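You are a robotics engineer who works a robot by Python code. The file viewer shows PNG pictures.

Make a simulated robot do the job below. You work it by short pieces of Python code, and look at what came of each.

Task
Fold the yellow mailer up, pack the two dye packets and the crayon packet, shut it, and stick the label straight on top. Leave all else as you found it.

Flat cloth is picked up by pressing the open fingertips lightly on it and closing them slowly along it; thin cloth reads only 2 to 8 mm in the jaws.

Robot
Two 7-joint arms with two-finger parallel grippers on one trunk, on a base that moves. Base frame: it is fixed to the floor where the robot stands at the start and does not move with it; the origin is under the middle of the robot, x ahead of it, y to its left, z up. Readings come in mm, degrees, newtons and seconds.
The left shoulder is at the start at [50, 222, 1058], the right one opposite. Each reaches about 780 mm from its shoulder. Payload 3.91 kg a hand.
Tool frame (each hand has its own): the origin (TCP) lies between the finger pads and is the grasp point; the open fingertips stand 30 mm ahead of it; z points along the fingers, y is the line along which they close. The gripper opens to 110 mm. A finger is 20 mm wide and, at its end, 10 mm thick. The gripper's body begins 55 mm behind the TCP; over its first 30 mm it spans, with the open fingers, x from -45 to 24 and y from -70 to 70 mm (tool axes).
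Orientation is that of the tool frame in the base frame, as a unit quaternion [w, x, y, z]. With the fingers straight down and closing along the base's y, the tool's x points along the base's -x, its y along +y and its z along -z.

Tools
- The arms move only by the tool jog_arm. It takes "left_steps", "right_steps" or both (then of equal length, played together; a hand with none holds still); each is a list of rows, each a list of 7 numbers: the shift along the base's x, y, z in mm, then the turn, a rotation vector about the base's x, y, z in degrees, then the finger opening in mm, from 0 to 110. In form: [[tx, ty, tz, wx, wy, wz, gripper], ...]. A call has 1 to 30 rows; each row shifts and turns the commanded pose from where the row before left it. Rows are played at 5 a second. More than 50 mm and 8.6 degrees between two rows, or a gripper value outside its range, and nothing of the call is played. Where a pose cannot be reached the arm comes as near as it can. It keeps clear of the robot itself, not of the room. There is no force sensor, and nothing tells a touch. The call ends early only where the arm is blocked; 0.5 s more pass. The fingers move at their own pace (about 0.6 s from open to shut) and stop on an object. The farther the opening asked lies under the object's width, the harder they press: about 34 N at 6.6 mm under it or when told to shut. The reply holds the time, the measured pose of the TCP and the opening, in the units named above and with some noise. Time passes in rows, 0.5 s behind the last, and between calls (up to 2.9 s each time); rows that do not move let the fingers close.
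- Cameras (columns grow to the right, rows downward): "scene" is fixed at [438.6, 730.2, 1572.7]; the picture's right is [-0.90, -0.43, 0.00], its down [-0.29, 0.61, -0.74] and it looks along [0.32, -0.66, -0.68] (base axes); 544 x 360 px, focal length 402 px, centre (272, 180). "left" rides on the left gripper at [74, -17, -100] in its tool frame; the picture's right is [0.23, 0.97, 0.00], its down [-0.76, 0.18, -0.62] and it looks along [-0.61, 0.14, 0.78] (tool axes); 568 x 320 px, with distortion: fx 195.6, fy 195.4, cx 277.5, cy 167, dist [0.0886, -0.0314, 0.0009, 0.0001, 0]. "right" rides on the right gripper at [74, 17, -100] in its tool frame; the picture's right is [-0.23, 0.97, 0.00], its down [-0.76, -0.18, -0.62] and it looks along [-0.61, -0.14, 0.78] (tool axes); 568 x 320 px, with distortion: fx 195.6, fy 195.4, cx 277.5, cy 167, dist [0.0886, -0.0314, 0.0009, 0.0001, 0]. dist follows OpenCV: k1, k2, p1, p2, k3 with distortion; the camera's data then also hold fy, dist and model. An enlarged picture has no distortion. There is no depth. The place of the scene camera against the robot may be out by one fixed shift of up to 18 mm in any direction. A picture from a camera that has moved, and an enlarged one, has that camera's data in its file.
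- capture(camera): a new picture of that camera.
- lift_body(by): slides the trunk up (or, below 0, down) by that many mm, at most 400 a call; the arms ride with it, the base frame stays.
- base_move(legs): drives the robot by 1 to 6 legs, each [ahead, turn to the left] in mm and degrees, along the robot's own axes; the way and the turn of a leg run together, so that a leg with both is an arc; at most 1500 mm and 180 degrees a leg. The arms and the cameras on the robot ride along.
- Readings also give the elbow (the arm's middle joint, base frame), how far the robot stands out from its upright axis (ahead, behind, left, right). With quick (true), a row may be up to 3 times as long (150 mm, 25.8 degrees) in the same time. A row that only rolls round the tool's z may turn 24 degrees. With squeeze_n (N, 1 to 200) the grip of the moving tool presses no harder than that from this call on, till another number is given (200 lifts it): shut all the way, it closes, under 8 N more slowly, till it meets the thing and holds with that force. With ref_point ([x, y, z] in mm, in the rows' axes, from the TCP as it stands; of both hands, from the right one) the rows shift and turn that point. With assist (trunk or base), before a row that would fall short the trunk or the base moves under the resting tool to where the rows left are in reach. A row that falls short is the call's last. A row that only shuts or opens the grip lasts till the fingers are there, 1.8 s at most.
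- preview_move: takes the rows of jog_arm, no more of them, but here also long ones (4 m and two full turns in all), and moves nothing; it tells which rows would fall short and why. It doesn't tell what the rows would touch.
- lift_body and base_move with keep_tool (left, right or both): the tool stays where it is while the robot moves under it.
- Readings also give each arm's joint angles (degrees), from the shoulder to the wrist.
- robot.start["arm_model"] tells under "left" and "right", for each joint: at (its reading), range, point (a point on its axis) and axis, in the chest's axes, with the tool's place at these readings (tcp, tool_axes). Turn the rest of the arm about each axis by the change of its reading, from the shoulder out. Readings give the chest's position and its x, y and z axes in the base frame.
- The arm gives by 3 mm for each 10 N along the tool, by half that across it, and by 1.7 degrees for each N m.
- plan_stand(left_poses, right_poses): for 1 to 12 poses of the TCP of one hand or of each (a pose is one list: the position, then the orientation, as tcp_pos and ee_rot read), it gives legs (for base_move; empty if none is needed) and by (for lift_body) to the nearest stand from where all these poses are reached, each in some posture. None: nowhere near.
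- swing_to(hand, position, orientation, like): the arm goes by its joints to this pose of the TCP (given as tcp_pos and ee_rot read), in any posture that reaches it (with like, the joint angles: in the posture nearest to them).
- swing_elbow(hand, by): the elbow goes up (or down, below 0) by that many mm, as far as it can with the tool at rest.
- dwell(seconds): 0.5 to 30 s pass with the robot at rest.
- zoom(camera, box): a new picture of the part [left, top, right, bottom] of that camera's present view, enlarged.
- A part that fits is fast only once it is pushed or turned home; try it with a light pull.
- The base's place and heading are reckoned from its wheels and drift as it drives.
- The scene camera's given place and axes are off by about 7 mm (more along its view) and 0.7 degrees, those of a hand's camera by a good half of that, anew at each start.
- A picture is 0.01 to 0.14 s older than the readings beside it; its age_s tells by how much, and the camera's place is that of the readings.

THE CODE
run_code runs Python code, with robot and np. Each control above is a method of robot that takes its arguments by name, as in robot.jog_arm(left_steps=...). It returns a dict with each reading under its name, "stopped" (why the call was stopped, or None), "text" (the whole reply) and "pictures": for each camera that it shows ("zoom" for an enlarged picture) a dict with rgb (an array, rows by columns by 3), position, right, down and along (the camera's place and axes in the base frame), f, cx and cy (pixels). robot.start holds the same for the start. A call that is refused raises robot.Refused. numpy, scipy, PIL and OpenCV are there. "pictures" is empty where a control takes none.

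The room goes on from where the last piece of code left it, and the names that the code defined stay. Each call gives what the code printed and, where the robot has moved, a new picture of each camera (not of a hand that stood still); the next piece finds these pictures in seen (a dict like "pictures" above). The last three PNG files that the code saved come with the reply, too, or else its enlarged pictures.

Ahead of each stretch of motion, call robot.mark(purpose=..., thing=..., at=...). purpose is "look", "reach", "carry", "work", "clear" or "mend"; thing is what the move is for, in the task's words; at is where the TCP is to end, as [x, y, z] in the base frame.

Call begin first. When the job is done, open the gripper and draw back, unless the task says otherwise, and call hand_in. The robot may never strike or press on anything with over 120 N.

Request:
begin()

```text
The code runs in /workdir/runs/start0.
t: 0.0
left_tcp_pos: [336.2, 421.9, 968.2]
left_ee_rot: [0.0, 0.0, 1.0, 0.0]
left_gripper_width: 110.0
left_joint angles: [3.2, 99.6, 9.6, 111.4, 103.7, -98.3, 23.0]
left_elbow: [67.2, 513.1, 1112.1]
right_tcp_pos: [334.8, -228.9, 1047.1]
right_ee_rot: [0.001, 0.0, 1.0, 0.0]
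right_gripper_width: 109.9
right_joint angles: [-20.1, 131.1, 43.9, 118.2, -48.6, 85.6, -130.5]
right_elbow: [132.1, -434.7, 1246.2]
trunk travel left (down, up): [-300.0, 182.0]
robot x, y, heading: [3.6, 3.0, -0.1]
stands out: [381.0, 293.0, 579.0, 510.0]
chest position: [-0.3, -0.1, 1058.0]
chest axes: [[1.0, 0.0, 0.0], [0.0, 1.0, 0.0], [0.0, 0.0, 1.0]]
at 0 s; pictures: scene, right, left
```

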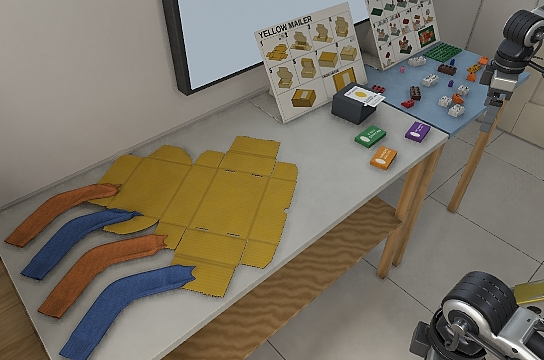

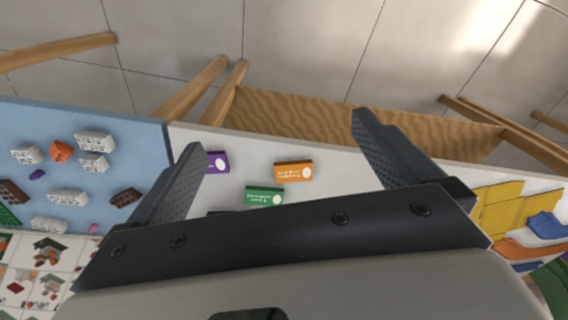

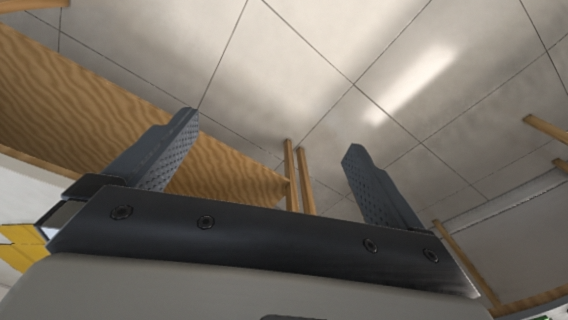

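```python
import json
print(robot.start.keys())
for k,v in robot.start.items():
    if k not in('pictures',): print(k, v)
for k,v in robot.start['pictures'].items():
    print(k, {a:b for a,b in v.items() if a!='rgb'})
z1=robot.zoom(camera='scene', box=[245,0,385,130])
z2=robot.zoom(camera='scene', box=[320,70,450,180])
z3=robot.zoom(camera='scene', box=[90,120,310,310])
```

```text
dict_keys(['stopped', 'text', 't', 'left_tcp_pos', 'left_ee_rot', 'left_gripper_width', 'left_joint angles', 'left_elbow', 'right_tcp_pos', 'right_ee_rot', 'right_gripper_width', 'right_joint angles', 'right_elbow', 'trunk travel left (down, up)', 'robot x, y, heading', 'stands out', 'chest position', 'chest axes', 'pictures', 'arm_model'])
stopped None
text t: 0.0
left_tcp_pos: [336.2, 421.9, 968.2]
left_ee_rot: [0.0, 0.0, 1.0, 0.0]
left_gripper_width: 110.0
left_joint angles: [3.2, 99.6, 9.6, 111.4, 103.7, -98.3, 23.0]
left_elbow: [67.2, 513.1, 1112.1]
right_tcp_pos: [334.8, -228.9, 1047.1]
right_ee_rot: [0.001, 0.0, 1.0, 0.0]
right_gripper_width: 109.9
right_joint angles: [-20.1, 131.1, 43.9, 118.2, -48.6, 85.6, -130.5]
right_elbow: [132.1, -434.7, 1246.2]
trunk travel left (down, up): [-300.0, 182.0]
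robot x, y, heading: [3.6, 3.0, -0.1]
stands out: [381.0, 293.0, 579.0, 510.0]
chest position: [-0.3, -0.1, 1058.0]
chest axes: [[1.0, 0.0, 0.0], [0.0, 1.0, 0.0], [0.0, 0.0, 1.0]]
t 0.0
left_tcp_pos [336.2, 421.9, 968.2]
left_ee_rot [0.0, 0.0, 1.0, 0.0]
left_gripper_width 110.0
left_joint angles [3.2, 99.6, 9.6, 111.4, 103.7, -98.3, 23.0]
left_elbow [67.2, 513.1, 1112.1]
right_tcp_pos [334.8, -228.9, 1047.1]
right_ee_rot [0.001, 0.0, 1.0, 0.0]
right_gripper_width 109.9
right_joint angles [-20.1, 131.1, 43.9, 118.2, -48.6, 85.6, -130.5]
right_elbow [132.1, -434.7, 1246.2]
trunk travel left (down, up) [-300.0, 182.0]
robot x, y, heading [3.6, 3.0, -0.1]
stands out [381.0, 293.0, 579.0, 510.0]
chest position [-0.3, -0.1, 1058.0]
chest axes [[1.0, 0.0, 0.0], [0.0, 1.0, 0.0], [0.0, 0.0, 1.0]]
arm_model {'left': {'at': [3.19, 99.57, 9.64, 111.38, 103.72, -98.29, 22.96], 'range': [[-66.0, 170.0], [-23.0, 147.0], [-147.0, 147.0], [2.0, 144.0], [-164.0, 164.0], [-115.0, 115.0], [-172.0, 172.0]], 'point': [[50.0, 157.8, 0.0], [50.0, 222.2, 0.0], [49.2, 310.3, 14.8], [66.7, 515.1, 53.8], [157.7, 497.8, 71.8], [336.2, 422.3, 100.0], [336.2, 422.3, 45.0]], 'axis': [[0.0, -1.0, 0.0], [0.9984, 0.0, 0.0557], [0.0093, -0.9861, -0.1659], [0.2214, 0.1638, -0.9613], [-0.9114, 0.3853, -0.1442], [-0.3894, -0.9211, 0.0001], [0.0, 0.0001, 1.0]], 'slides': [False, False, False, False, False, False, False], 'tcp': [336.2, 422.3, -90.0], 'tool_axes': [[-1.0, -0.0008, 0.0], [-0.0008, 1.0, -0.0001], [0.0, -0.0001, -1.0]]}, 'right': {'at': [-20.09, 131.08, 43.93, 118.22, -48.64, 85.59, -130.5], 'range': [[-66.0, 170.0], [-23.0, 147.0], [-147.0, 147.0], [2.0, 144.0], [-164.0, 164.0], [-115.0, 115.0], [-172.0, 172.0]], 'point': [[50.0, -157.8, 0.0], [50.0, -222.2, 0.0], [70.1, -289.5, 55.1], [134.3, -437.5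, 188.5], [206.0, -376.6, 194.6], [332.8, -228.1, 179.5], [332.8, -228.1, 124.5]], 'axis': [[0.0, -1.0, 0.0], [-0.9392, 0.0, 0.3434], [0.2257, -0.7538, 0.6171], [-0.4651, 0.4733, 0.7482], [0.6475, 0.7581, -0.0771], [-0.7604, 0.6494, -0.0002], [0.0001, -0.0002, -1.0]], 'slides': [False, False, False, False, False, False, False], 'tcp': [332.9, -228.1, -10.5], 'tool_axes': [[-1.0, 0.0, -0.0001], [0.0, 1.0, -0.0002], [0.0001, -0.0002, -1.0]]}}
scene {'position': array([ 438.6,  730.2, 1572.7]), 'right': array([-0.9008, -0.4342,  0.    ]), 'down': array([-0.2939,  0.6098, -0.736 ]), 'along': array([ 0.3195, -0.663 , -0.677 ]), 'f': 401.6, 'cx': 272.0, 'cy': 180.0, 'age_s': 0.029}
right {'position': array([ 258. , -209.8, 1146.9]), 'right': array([0.2274, 0.9737, 0.0012]), 'down': array([ 0.7608, -0.1785,  0.6241]), 'along': array([ 0.608 , -0.1411, -0.7814]), 'f': 195.6, 'cx': 277.5, 'cy': 167.0, 'fy': 195.4, 'dist': array([ 0.0886, -0.0314,  0.0009,  0.0001,  0.    ]), 'model': 'radial', 'age_s': 0.037}
left {'position': array([ 261.2,  405. , 1067.7]), 'right': array([-2.284e-01,  9.736e-01, -1.000e-04]), 'down': array([0.7616, 0.1786, 0.6229]), 'along': array([ 0.6064,  0.1422, -0.7824]), 'f': 195.6, 'cx': 277.5, 'cy': 167.0, 'fy': 195.4, 'dist': array([ 0.0886, -0.0314,  0.0009,  0.0001,  0.    ]), 'model': 'radial', 'age_s': 0.05}
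at 0 s; pictures: 002_zoom.png, 003_zoom.png, 004_zoom.png
```

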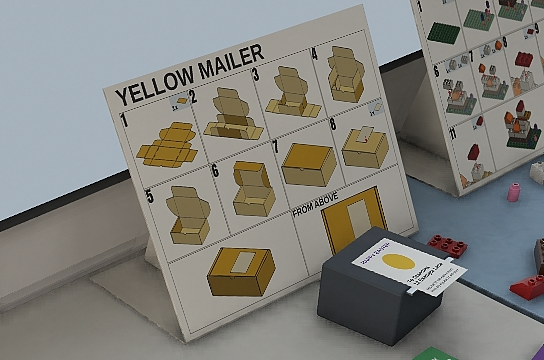

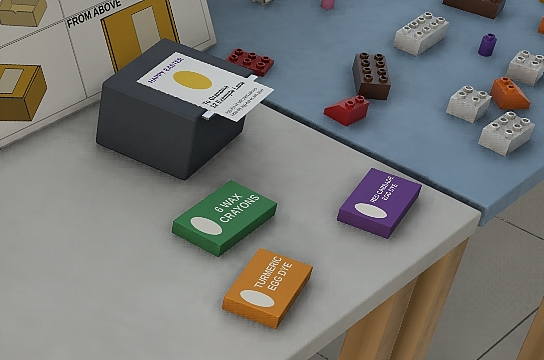

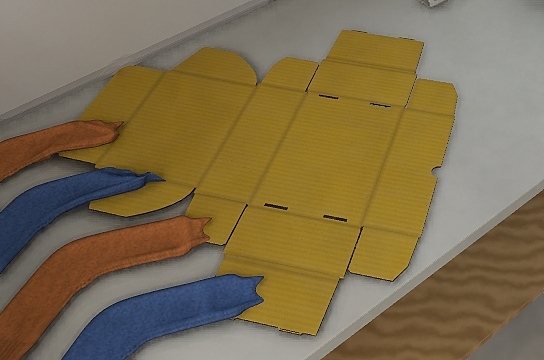

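```python
from PIL import Image
import cv2
def save(p,name,scale=1):
    im=p['rgb'] if isinstance(p,dict) else p
    im=Image.fromarray(np.asarray(im).astype(np.uint8))
    if scale!=1: im=im.resize((int(im.width*scale),int(im.height*scale)),Image.LANCZOS)
    im.save(name)
def Z(cam,box):
    r=robot.zoom(camera=cam,box=box)
    return r['pictures']['zoom']
a=Z('scene',[255,15,345,75]); print({k:v for k,v in a.items() if k!='rgb'}, a['rgb'].shape)
b=Z('scene',[265,45,355,105])
c=Z('scene',[290,10,380,70])
save(a,'a.png',2);save(b,'b.png',2);save(c,'c.png',2)
```

```text
{'position': array([ 438.6,  730.2, 1572.7]), 'right': array([-0.9008, -0.4342,  0.    ]), 'down': array([-0.2939,  0.6098, -0.736 ]), 'along': array([ 0.3195, -0.663 , -0.677 ]), 'f': 2409.5, 'cx': 104.0, 'cy': 990.0, 'age_s': 0.029} (360, 544, 3)
at 0 s; pictures: a.png, b.png, c.png
```

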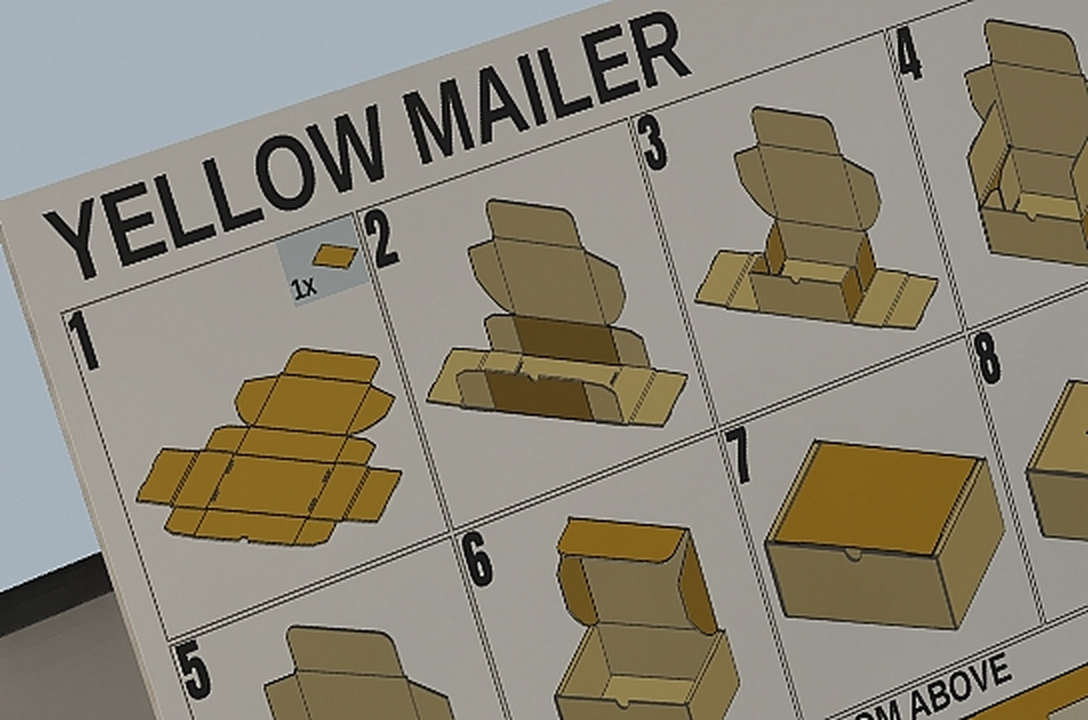

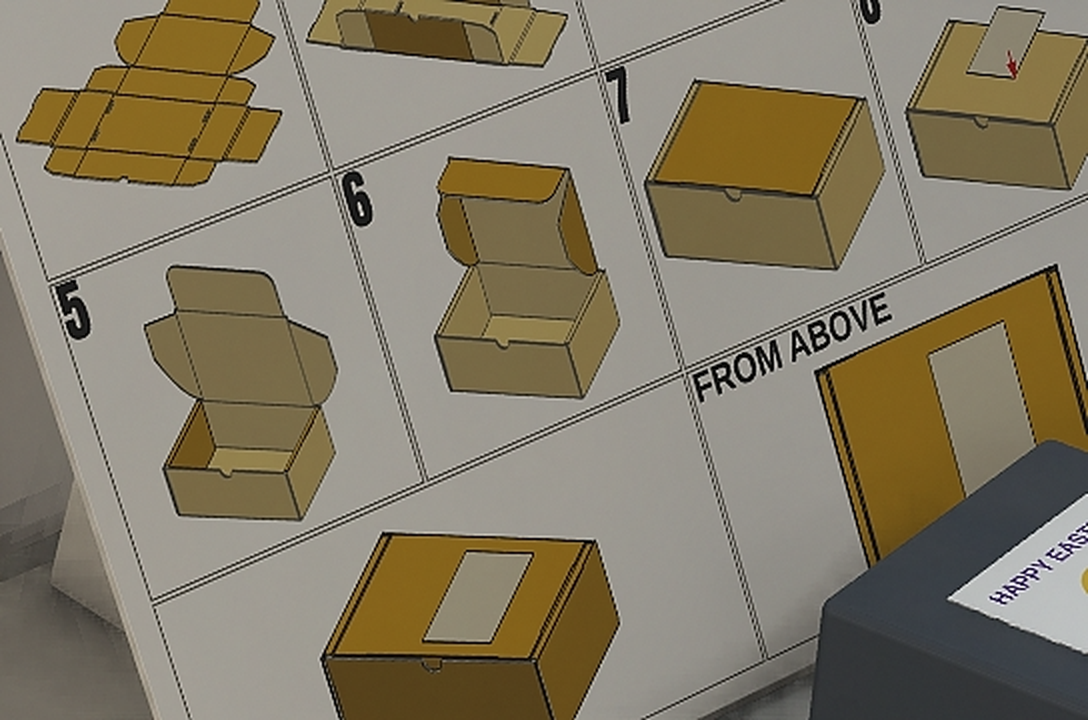

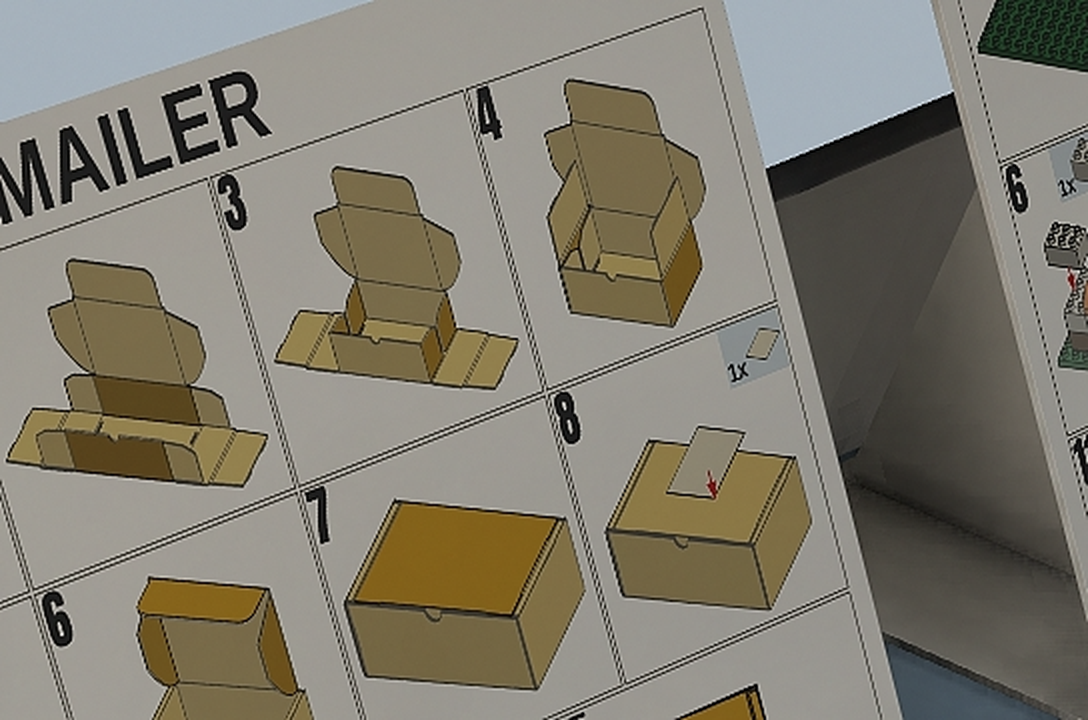

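```python
import pickle
def ray(p,u,v):
    if 'dist' in p and p['dist'] is not None:
        K=np.array([[p['f'],0,p['cx']],[0,p.get('fy',p['f']),p['cy']],[0,0,1.]])
        x,y=cv2.undistortPoints(np.array([[[u,v]]],float),K,np.array(p['dist'],float))[0,0]
    else:
        x=(u-p['cx'])/p['f']; y=(v-p['cy'])/p.get('fy',p['f'])
    d=np.array(p['along'])+x*np.array(p['right'])+y*np.array(p['down'])
    return np.array(p['position'],float), d/np.linalg.norm(d)
def onz(p,u,v,z):
    o,d=ray(p,u,v); return o+d*(z-o[2])/d[2]
def tri(*obs):
    A=np.zeros((3,3));b=np.zeros(3);L=[]
    for p,u,v in obs:
        o,d=ray(p,u,v);M=np.eye(3)-np.outer(d,d);A+=M;b+=M@o;L.append((o,d))
    X=np.linalg.solve(A,b)
    return X,[round(float(np.linalg.norm(np.cross(X-o,d))),1) for o,d in L]
def proj(p,X):
    X=np.asarray(X,float)
    q=X-np.array(p['position'])
    x=q@np.array(p['right']);y=q@np.array(p['down']);z=q@np.array(p['along'])
    x=x/z;y=y/z
    if 'dist' in p and p['dist'] is not None:
        k1,k2,p1,p2,k3=p['dist'];r2=x*x+y*y
        s=1+k1*r2+k2*r2**2+k3*r2**3
        x,y=x*s+2*p1*x*y+p2*(r2+2*x*x), y*s+p1*(r2+2*y*y)+2*p2*x*y
    return np.stack([p['f']*x+p['cx'],p.get('fy',p['f'])*y+p['cy']],-1)
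np.set_printoptions(precision=1,suppress=True,linewidth=150)
r1=Z('right',[185,130,325,220]); s1=Z('scene',[345,105,450,175])
r2=Z('right',[440,150,568,290])
save(r1,'a.png',2);save(s1,'b.png',2);save(r2,'c.png',2)
print(r1['rgb'].shape,r2['rgb'].shape)
```

```text
(319, 568, 3) (319, 568, 3)
at 0 s; pictures: a.png, b.png, c.png
```

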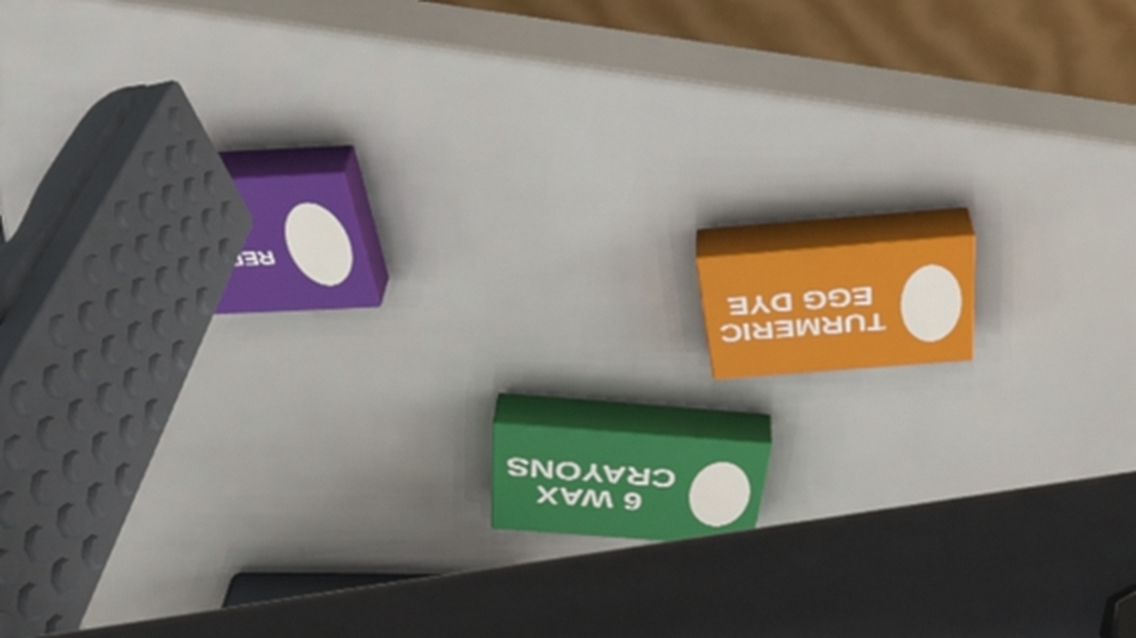

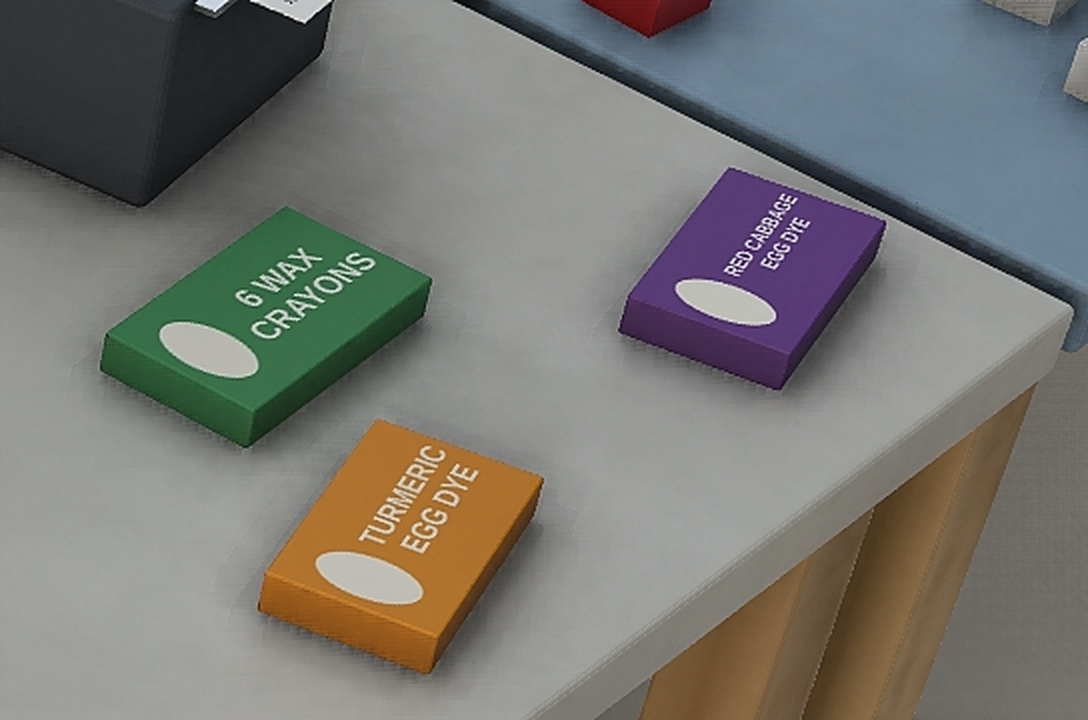

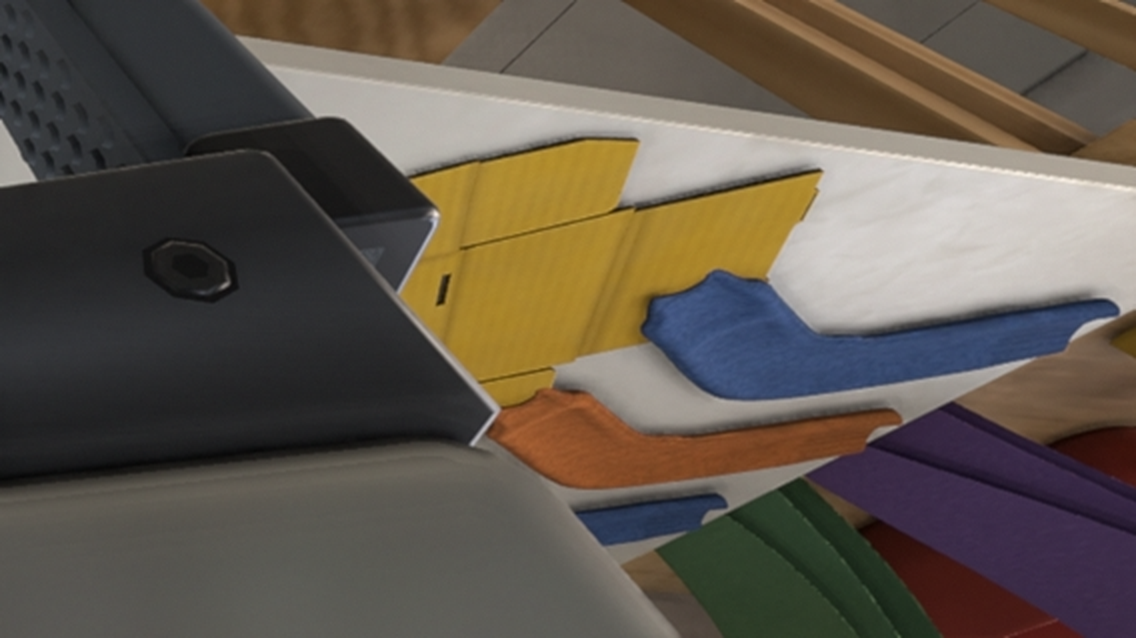

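```python
def T2(*obs,s=2): return tri(*[(p,u/s,v/s) for p,u,v in obs])
print('orange top')
print(T2((r1,697,257),(s1,543,478)))
print(T2((r1,975,234),(s1,437,638)))
print(T2((r1,972,359),(s1,264,573)))
print(T2((r1,715,378),(s1,379,419)))
print('orange bottom',T2((r1,968,209),(s1,430,672)))
print('green', T2((r1,494,418),(s1,432,277)),T2((r1,770,441),(s1,252,412)),T2((r1,492,527),(s1,287,207)))
print('green bottom',T2((r1,771,415),(s1,247,447)))
print('purple',T2((r1,347,169),(s1,786,355)),T2((r1,381,305),(s1,627,296)))
print('purple bottom',T2((r1,354,146),(s1,779,389)),T2((r1,388,278),(s1,619,331)))
s2=Z('scene',[165,215,300,305]); save(s2,'a.png',2)
s3=Z('scene',[180,128,315,218]); save(s3,'b.png',2)
s4=Z('scene',[80,140,215,240]); save(s4,'c.png',2)
```

```text
orange top
(array([ 507.9, -276.3,  823.9]), [2.1, 2.1])
(array([ 518.6, -194.8,  822.6]), [1.7, 1.7])
(array([ 569.4, -201.8,  821.8]), [2.1, 2.1])
(array([ 557.6, -282.8,  823.7]), [2.5, 2.5])
orange bottom (array([ 518.3, -195.1,  810.2]), [1.5, 1.5])
green (array([ 560.2, -358.5,  823.4]), [3.8, 3.8]) (array([ 592.4, -272.3,  821.4]), [2.9, 2.9]) (array([ 611. , -376.7,  823.1]), [3.2, 3.2])
green bottom (array([ 591.8, -271.4,  809.5]), [2.6, 2.6])
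purple (array([ 455. , -365.2,  824.5]), [2.9, 2.9]) (array([ 504.6, -375.1,  824. ]), [2.8, 2.8])
purple bottom (array([ 454.4, -365.2,  812.7]), [2.3, 2.3]) (array([ 504.2, -375.1,  811.2]), [2.6, 2.6])
at 0 s; pictures: a.png, b.png, c.png
```

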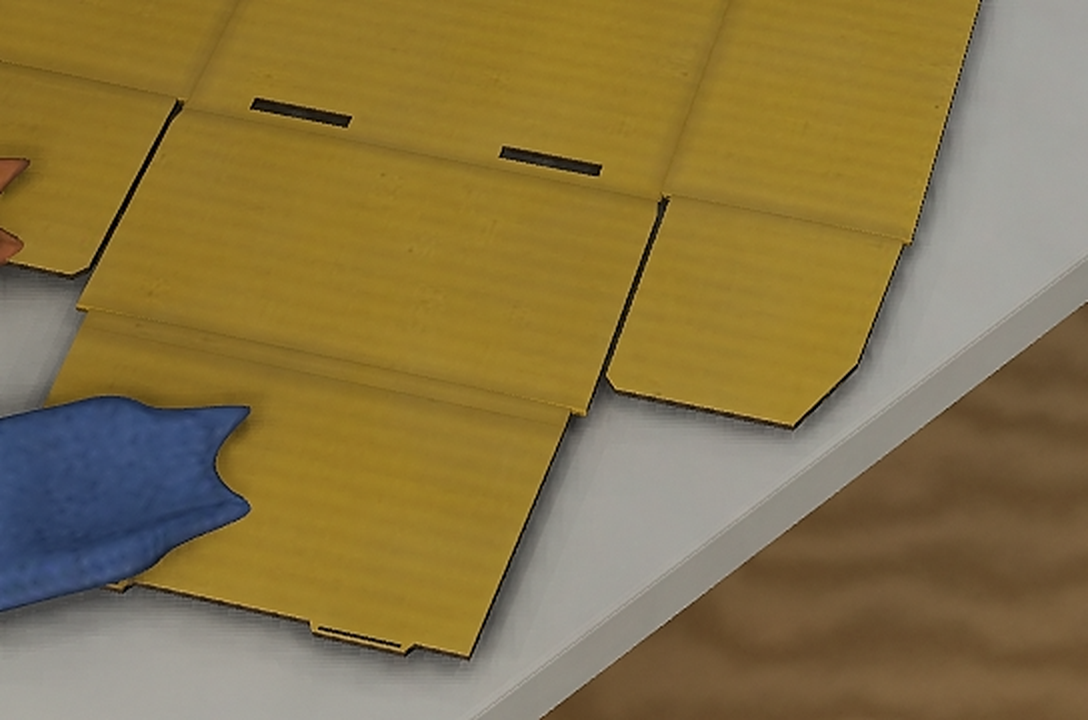

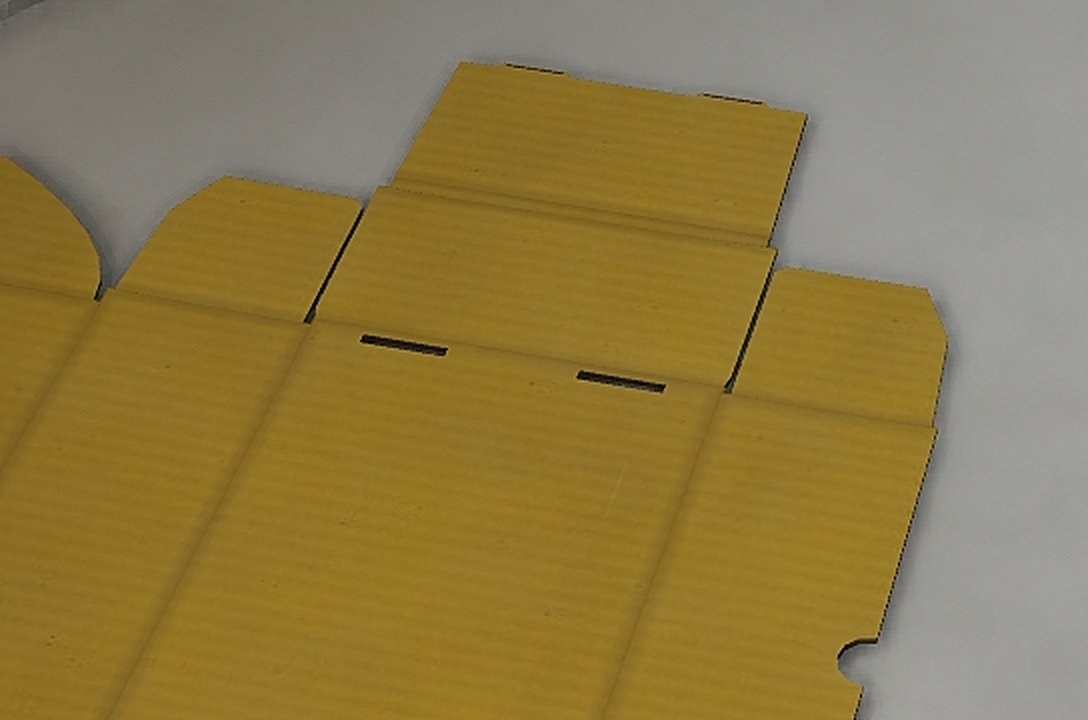

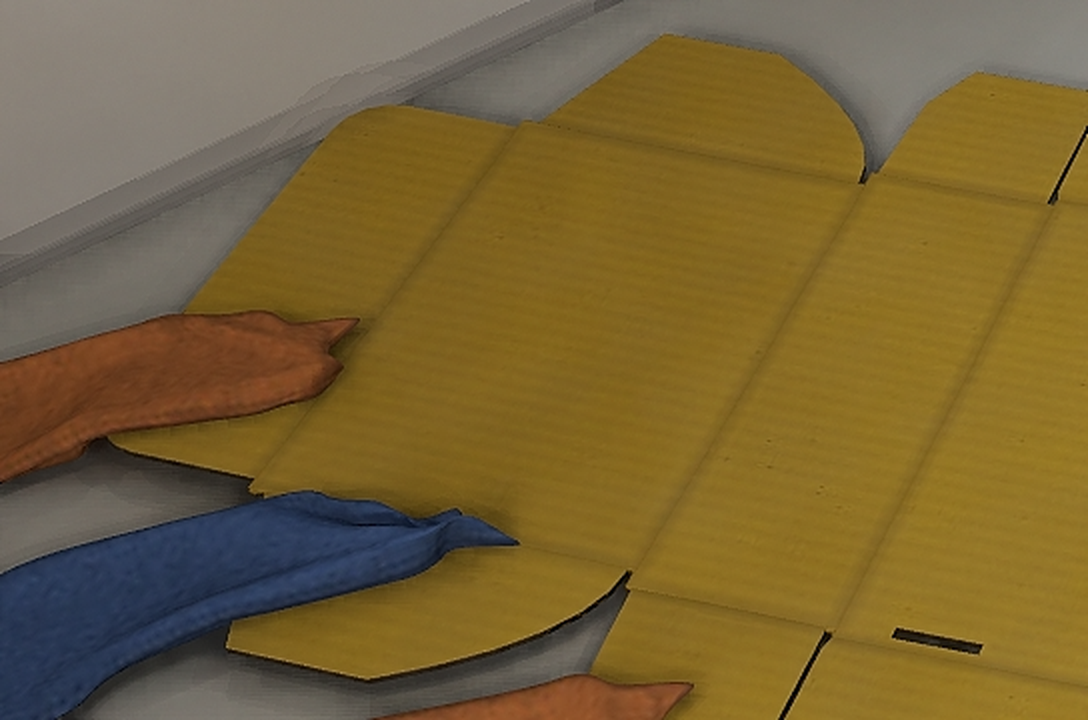

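```python
from PIL import ImageDraw
def mosaic_pics(x0=0,y0=60,x1=544,y1=360,w=136,h=90):
    L=[]
    for yy in np.arange(y0,y1,h-6):
        for xx in np.arange(x0,x1,w-6):
            xx=min(xx,544-w);yy=min(yy,360-h)
            L.append(Z('scene',[int(xx),int(yy),int(xx+w),int(yy+h)]))
    return L
def ortho(pics,z,xr,yr,res=1.0,grid=50,name=None,O=None,ang=0):
    # image: up = +x, left = +y   (optionally in a local frame O,ang)
    xs=np.arange(xr[1],xr[0],-res); ys=np.arange(yr[1],yr[0],-res)
    X,Y=np.meshgrid(xs,ys,indexing='ij')
    if O is not None:
        c,s=np.cos(np.radians(ang)),np.sin(np.radians(ang))
        X,Y=O[0]+c*X-s*Y,O[1]+s*X+c*Y
    P=np.stack([X,Y,np.full_like(X,z)],-1)
    out=np.zeros(X.shape+(3,),np.uint8)
    if isinstance(pics,dict): pics=[pics]
    for p in pics:
        uv=proj(p,P).astype(np.float32)
        H,W=p['rgb'].shape[:2]
        dep=(P-p['position'])@p['along']
        m=(uv[...,0]>1)&(uv[...,0]<W-2)&(uv[...,1]>1)&(uv[...,1]<H-2)&(dep>0)
        im=cv2.remap(np.ascontiguousarray(p['rgb']).astype(np.uint8),uv[...,0]-0.5,uv[...,1]-0.5,cv2.INTER_CUBIC)
        out[m]=im[m]
    I=Image.fromarray(out);d=ImageDraw.Draw(I,'RGBA')
    if grid:
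        for x in np.arange(np.ceil(xr[0]/grid)*grid,xr[1],grid):
            r=(xr[1]-x)/res; d.line([(0,r),(I.width,r)],fill=(255,255,255,70)); d.text((2,r),str(int(x)),fill=(255,0,0,255))
        for y in np.arange(np.ceil(yr[0]/grid)*grid,yr[1],grid):
            r=(yr[1]-y)/res; d.line([(r,0),(r,I.height)],fill=(255,255,255,70)); d.text((r,2),str(int(y)),fill=(255,0,0,255))
    if name: I.save(name)
    return I
M0=mosaic_pics()
ortho(M0,813,(350,1150),(-550,850),1.0,50,'a.png')
ortho(M0,813,(400,1080),(-150,520),0.6,50,'b.png');
```

```text
at 0 s; pictures: a.png, b.png
```

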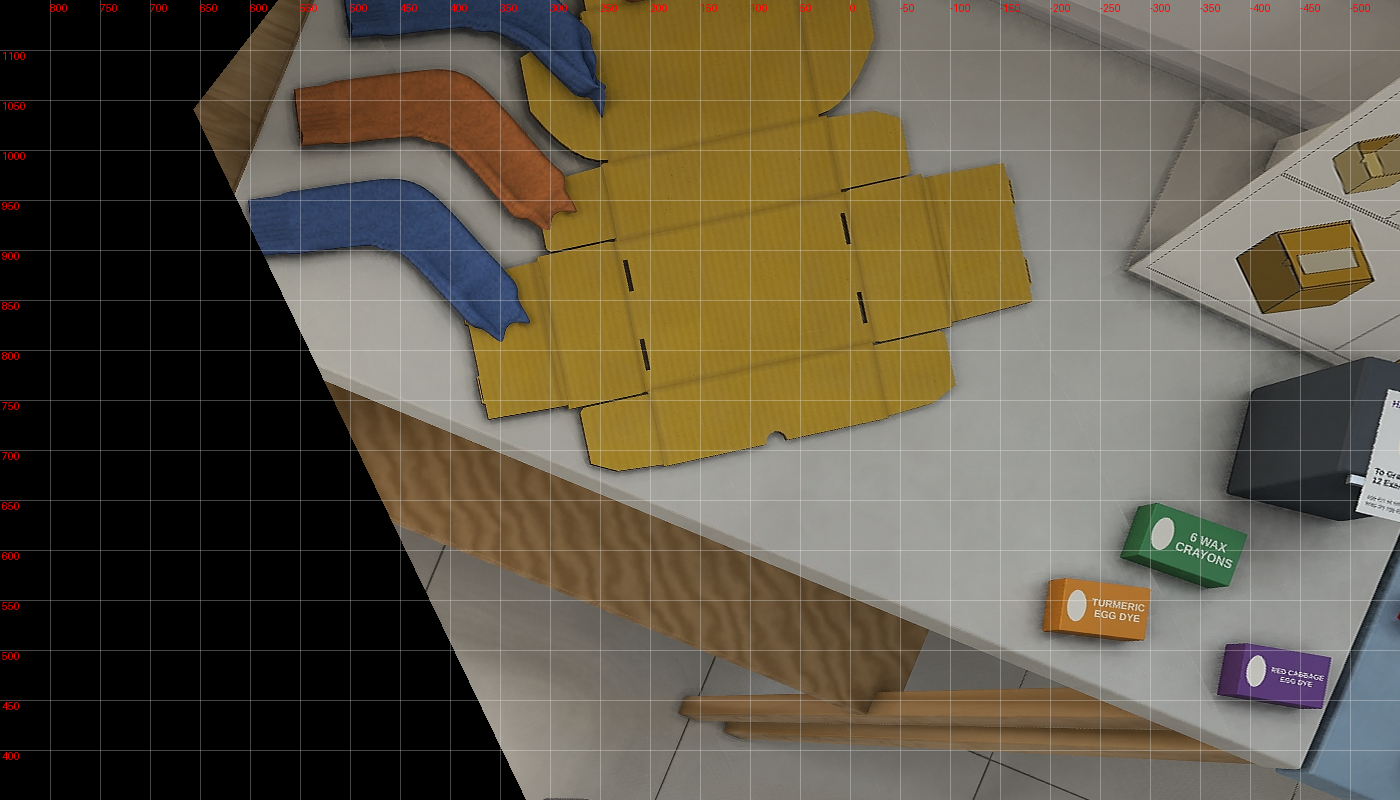

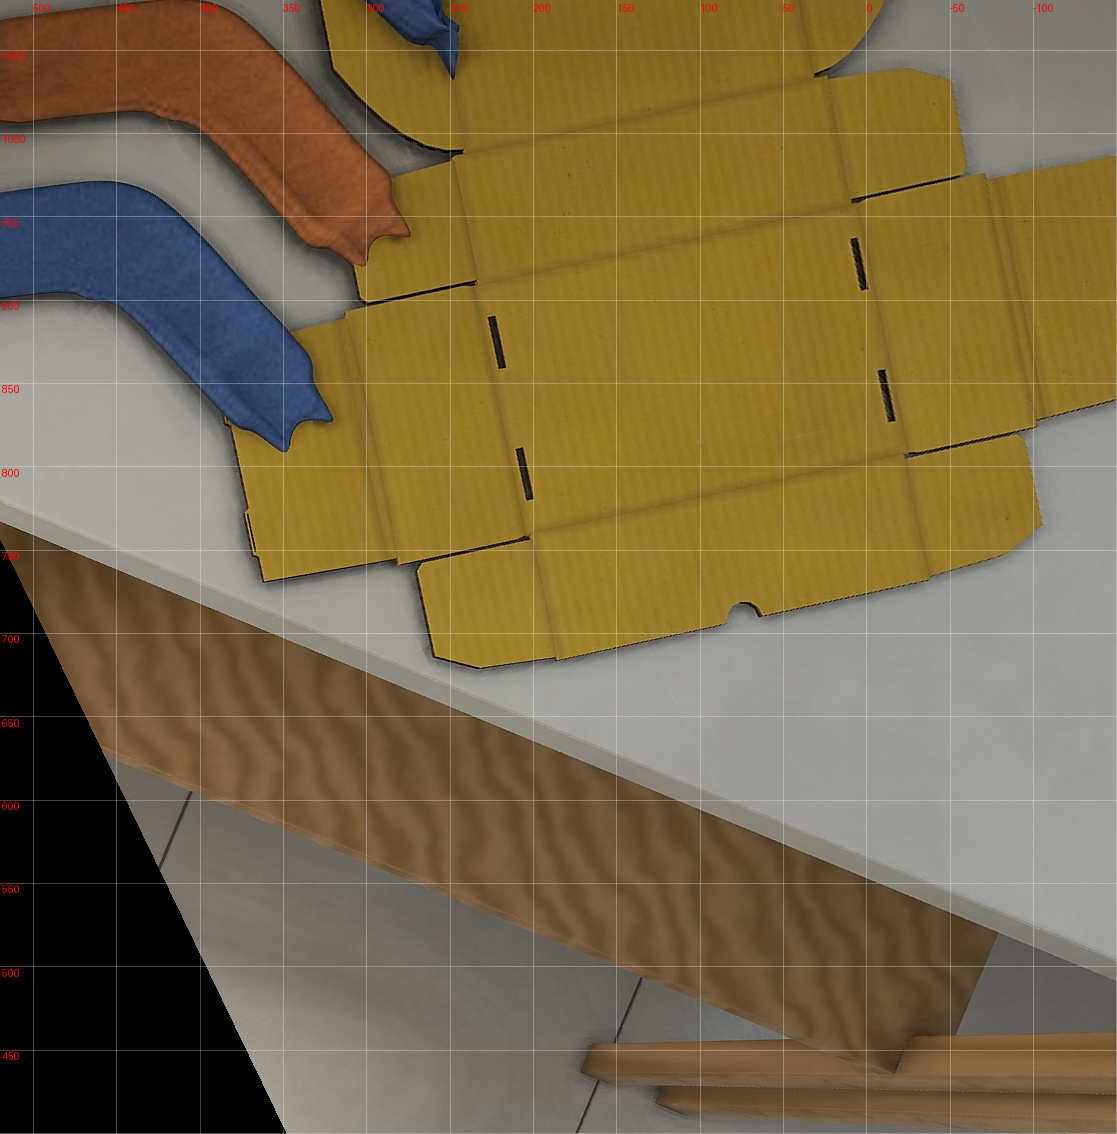

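```python
ortho(M0,813,(450,1250),(-350,1000),1.0,50,'a.png',O=(0,0),ang=-22.2)
ortho(M0,813,(-180,430),(-310,330),0.5,50,'b.png',O=(858,105),ang=12.0);
```

```text
at 0 s; pictures: a.png, b.png
```

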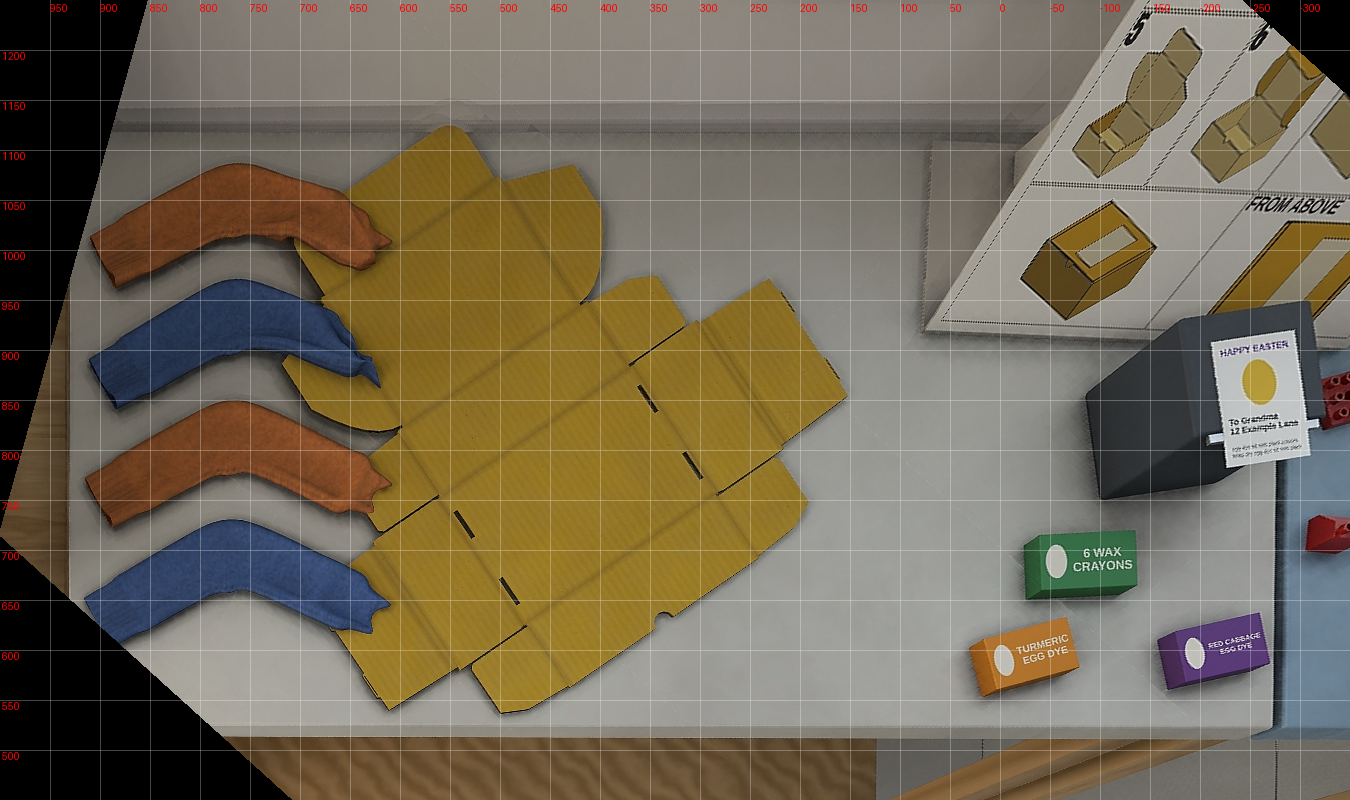

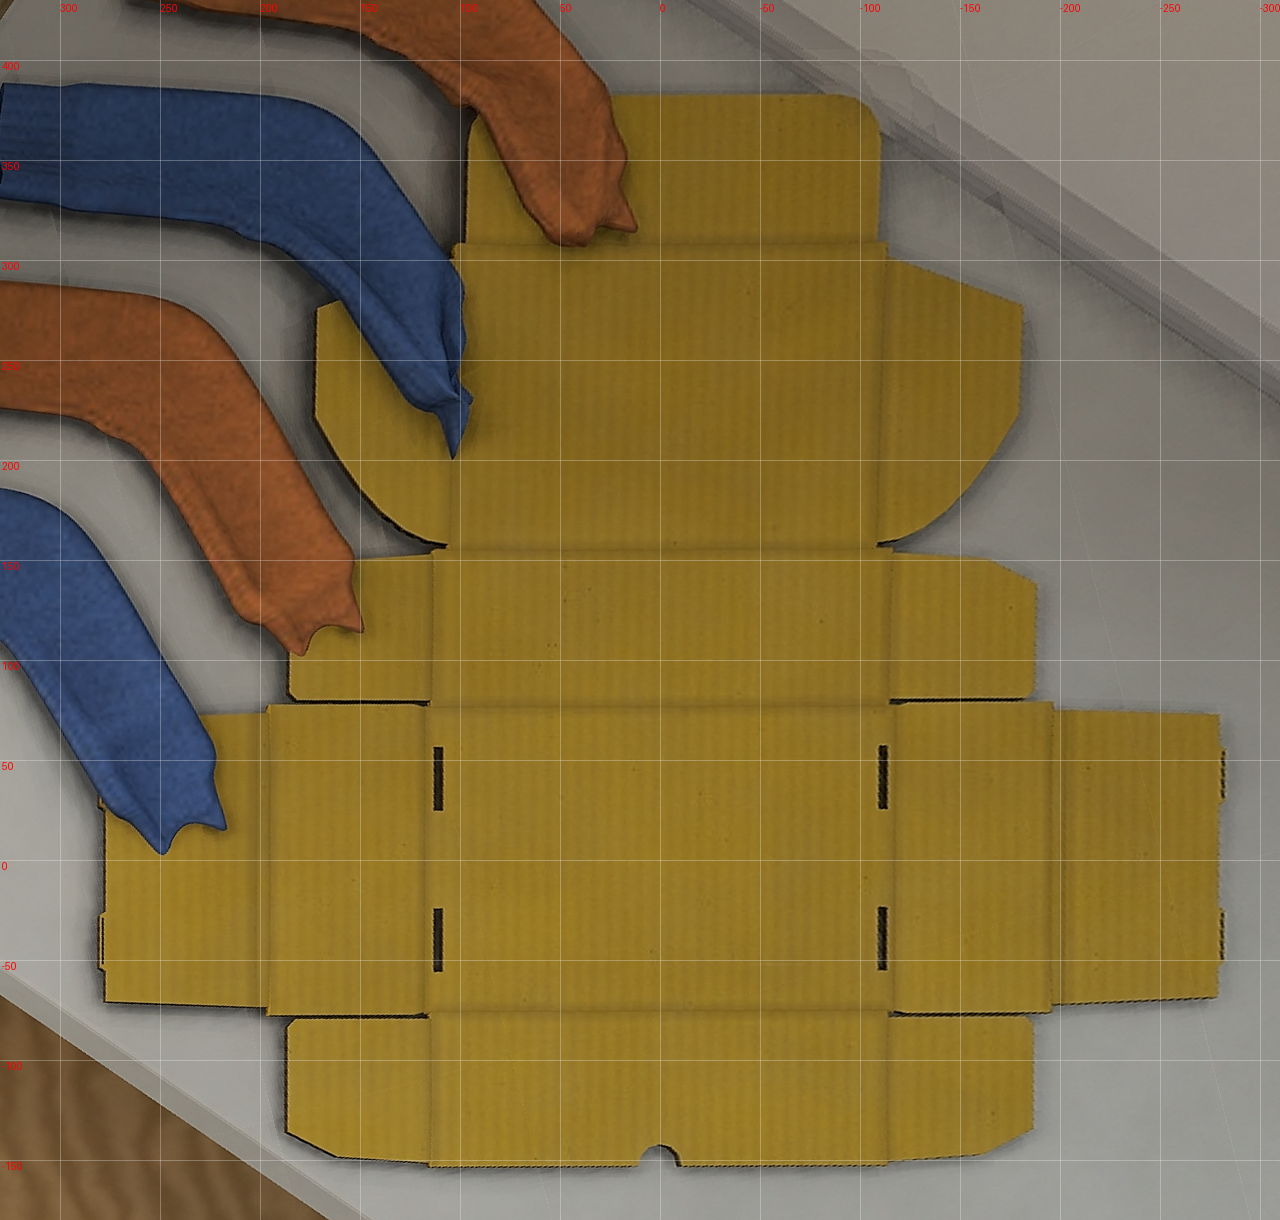

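```python
g=Z('scene',[440,50,544,135]); save(g,'a.png',2)
pr=Z('scene',[325,75,395,125]); save(pr,'b.png',2)
g2=Z('left',[60,70,500,320]); save(g2,'c.png',2)
r=robot.capture(camera='scene'); print(r['text'])
```

```text
taken
at 0 s; pictures: a.png, b.png, c.png
```

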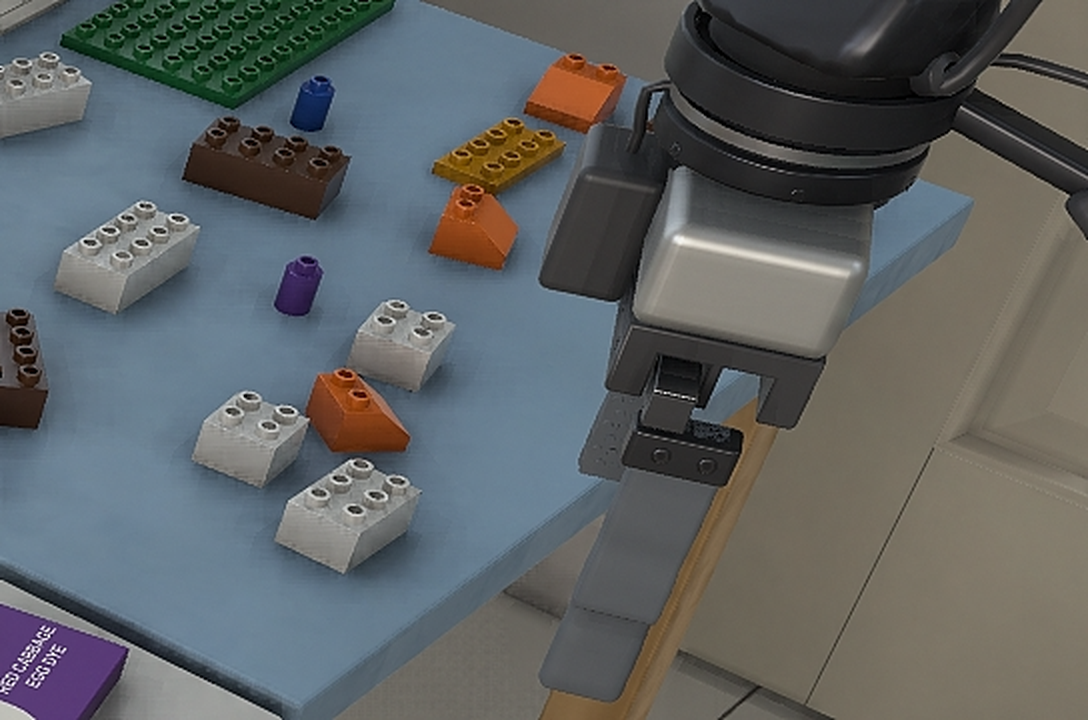

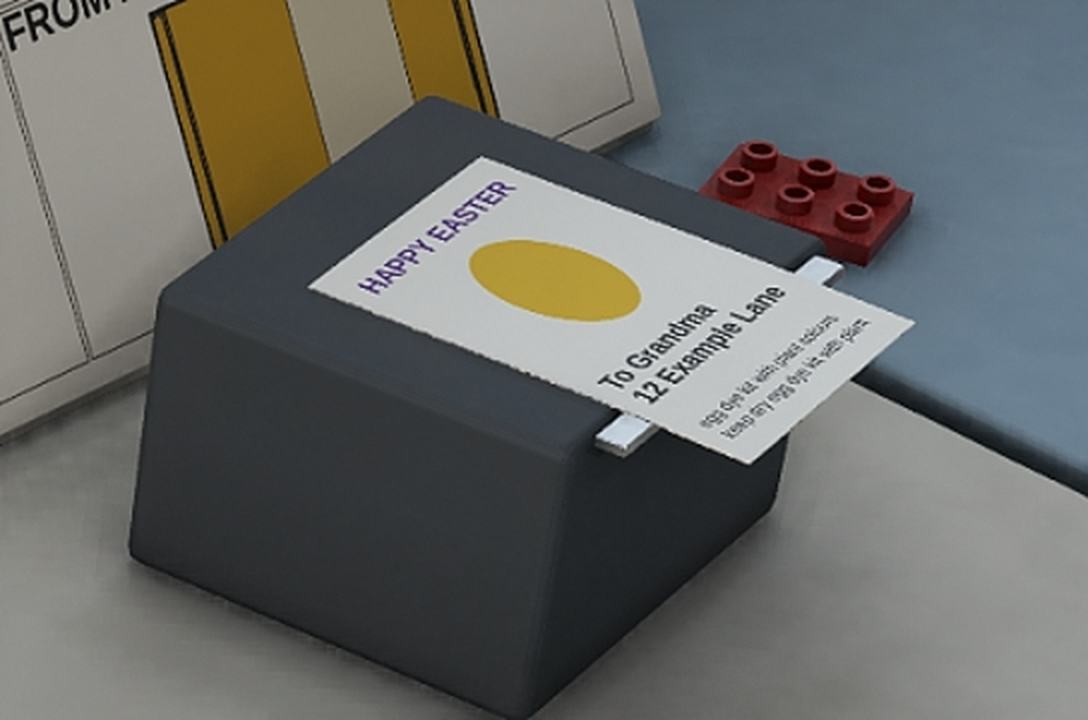

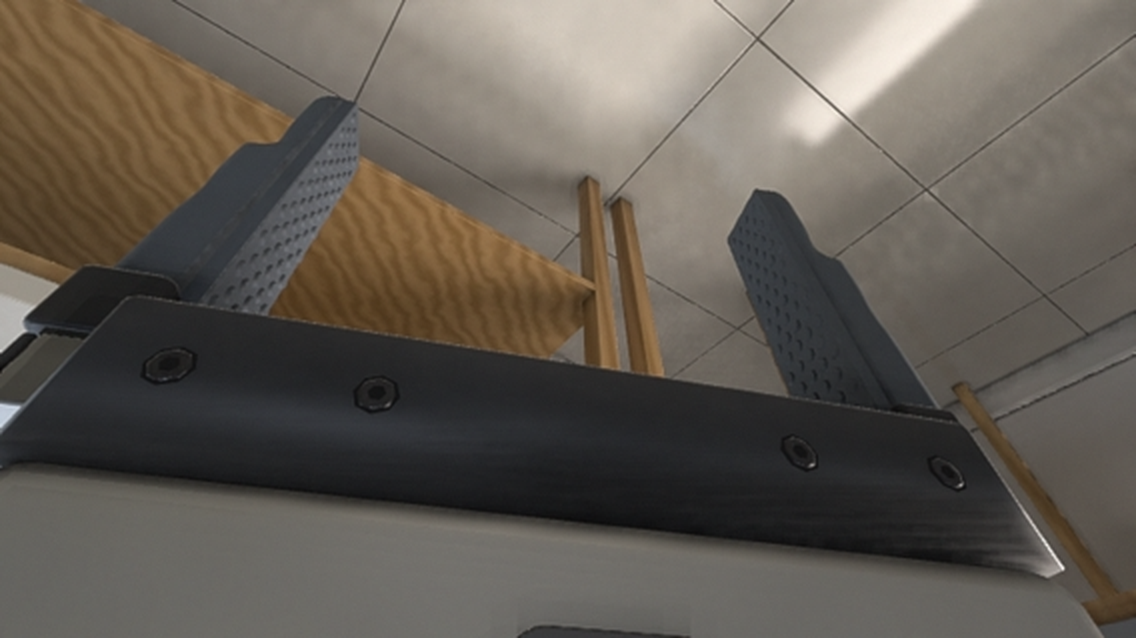

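```python
from scipy.spatial.transform import Rotation as Rot, Slerp
def q2R(q): return Rot.from_quat([q[1],q[2],q[3],q[0]]).as_matrix()
def R2q(R):
    x,y,z,w=Rot.from_matrix(R).as_quat(); return [float(w),float(x),float(y),float(z)]
S=robot.start
Rl=q2R(S['left_ee_rot']); Pl=np.array(S['left_tcp_pos'])
def toolpt(p,u,v,x):
    o,d=ray(p,u,v); o=Rl.T@(o-Pl); d=Rl.T@d
    return o+d*(x-o[0])/d[0]
for n,(u,v) in dict(tip_in=(357,104),tip_out=(322,97),t2=(305,110),step_in=(282,141),step_out=(245,145),o2=(188,200),o3=(118,265),root_in=(200,303),blk=(82,268),blk2=(25,322),
   Rtip_in=(754,190),Rtip_out=(778,192),Rstep_in=(815,250),Rstep_out=(836,260),Ro3=(925,405)).items():
    print(n,toolpt(g2,u/2,v/2,10))
print('far corner',toolpt(g2,359/2,160/2,-10),toolpt(g2,728/2,240/2,-10))
f1=Z('left',[90,95,230,200]); save(f1,'a.png',2)
f2=Z('left',[320,130,460,235]); save(f2,'b.png',2)
AM=S['arm_model']
def fk(hand,q):
    m=AM[hand]; T=np.eye(4); pts=[]; axes=[]
    for i in range(7):
        a=np.array(m['axis'][i]);a/=np.linalg.norm(a);p=np.array(m['point'][i])
        pts.append(T[:3,:3]@p+T[:3,3]); axes.append(T[:3,:3]@a)
        R=Rot.from_rotvec(a*np.radians(q[i]-m['at'][i])).as_matrix()
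        A=np.eye(4);A[:3,:3]=R;A[:3,3]=p-R@p
        T=T@A
    return T[:3,:3]@np.array(m['tcp'])+T[:3,3], T[:3,:3]@np.array(m['tool_axes']).T, np.array(pts), np.array(axes)
for h in ('left','right'):
    p,R,pts,ax=fk(h,[0]*7); print(h,p,R.round(2),pts,ax.round(2),sep='\n')
```

```text
tip_in [ 10.  -57.   30.5]
tip_out [ 10.  -65.7  30.3]
t2 [ 10.  -66.7  21.5]
step_in [ 10.  -65.5   5.3]
step_out [ 10.  -71.2   0.8]
o2 [ 10.  -71.2 -20.8]
o3 [ 10.  -71.5 -39.1]
root_in [ 10.  -57.2 -44.1]
blk [ 10.  -75.3 -40.9]
blk2 [ 10.  -74.9 -51.8]
Rtip_in [10.  56.1 29.6]
Rtip_out [10.  64.5 31.6]
Rstep_in [10.  64.9  3.9]
Rstep_out [10.  69.7  1.2]
Ro3 [ 10.   68.3 -41.9]
far corner [-10.  -58.1  35.5] [-10.   57.6  31.5]
left
[  49.9  222.1 -775.7]
[[-1. -0. -0.]
 [-0.  1. -0.]
 [ 0. -0. -1.]]
[[  50.   157.8    0. ]
 [  50.   222.2    0. ]
 [  50.   222.2  -89.3]
 [  70.   222.2 -297.6]
 [  49.9  222.2 -389.8]
 [  49.9  222.1 -585.7]
 [  49.9  222.1 -640.7]]
[[ 0. -1.  0.]
 [ 1.  0.  0.]
 [-0.  0.  1.]
 [ 0. -1.  0.]
 [ 0.  0.  1.]
 [ 0. -1.  0.]
 [ 0.  0.  1.]]
right
[  50.2 -222.1 -775.6]
[[-1.  0.  0.]
 [ 0.  1. -0.]
 [-0. -0. -1.]]
[[  50.  -157.8    0. ]
 [  50.  -222.2    0. ]
 [  50.  -222.2  -89.3]
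 [  70.  -222.1 -297.6]
 [  50.  -222.1 -389.8]
 [  50.1 -222.2 -585.6]
 [  50.1 -222.2 -640.6]]
[[ 0. -1.  0.]
 [-1.  0. -0.]
 [ 0.  0. -1.]
 [ 0. -1.  0.]
 [ 0.  0. -1.]
 [ 0. -1.  0.]
 [ 0. -0. -1.]]
at 0 s; pictures: a.png, b.png
```

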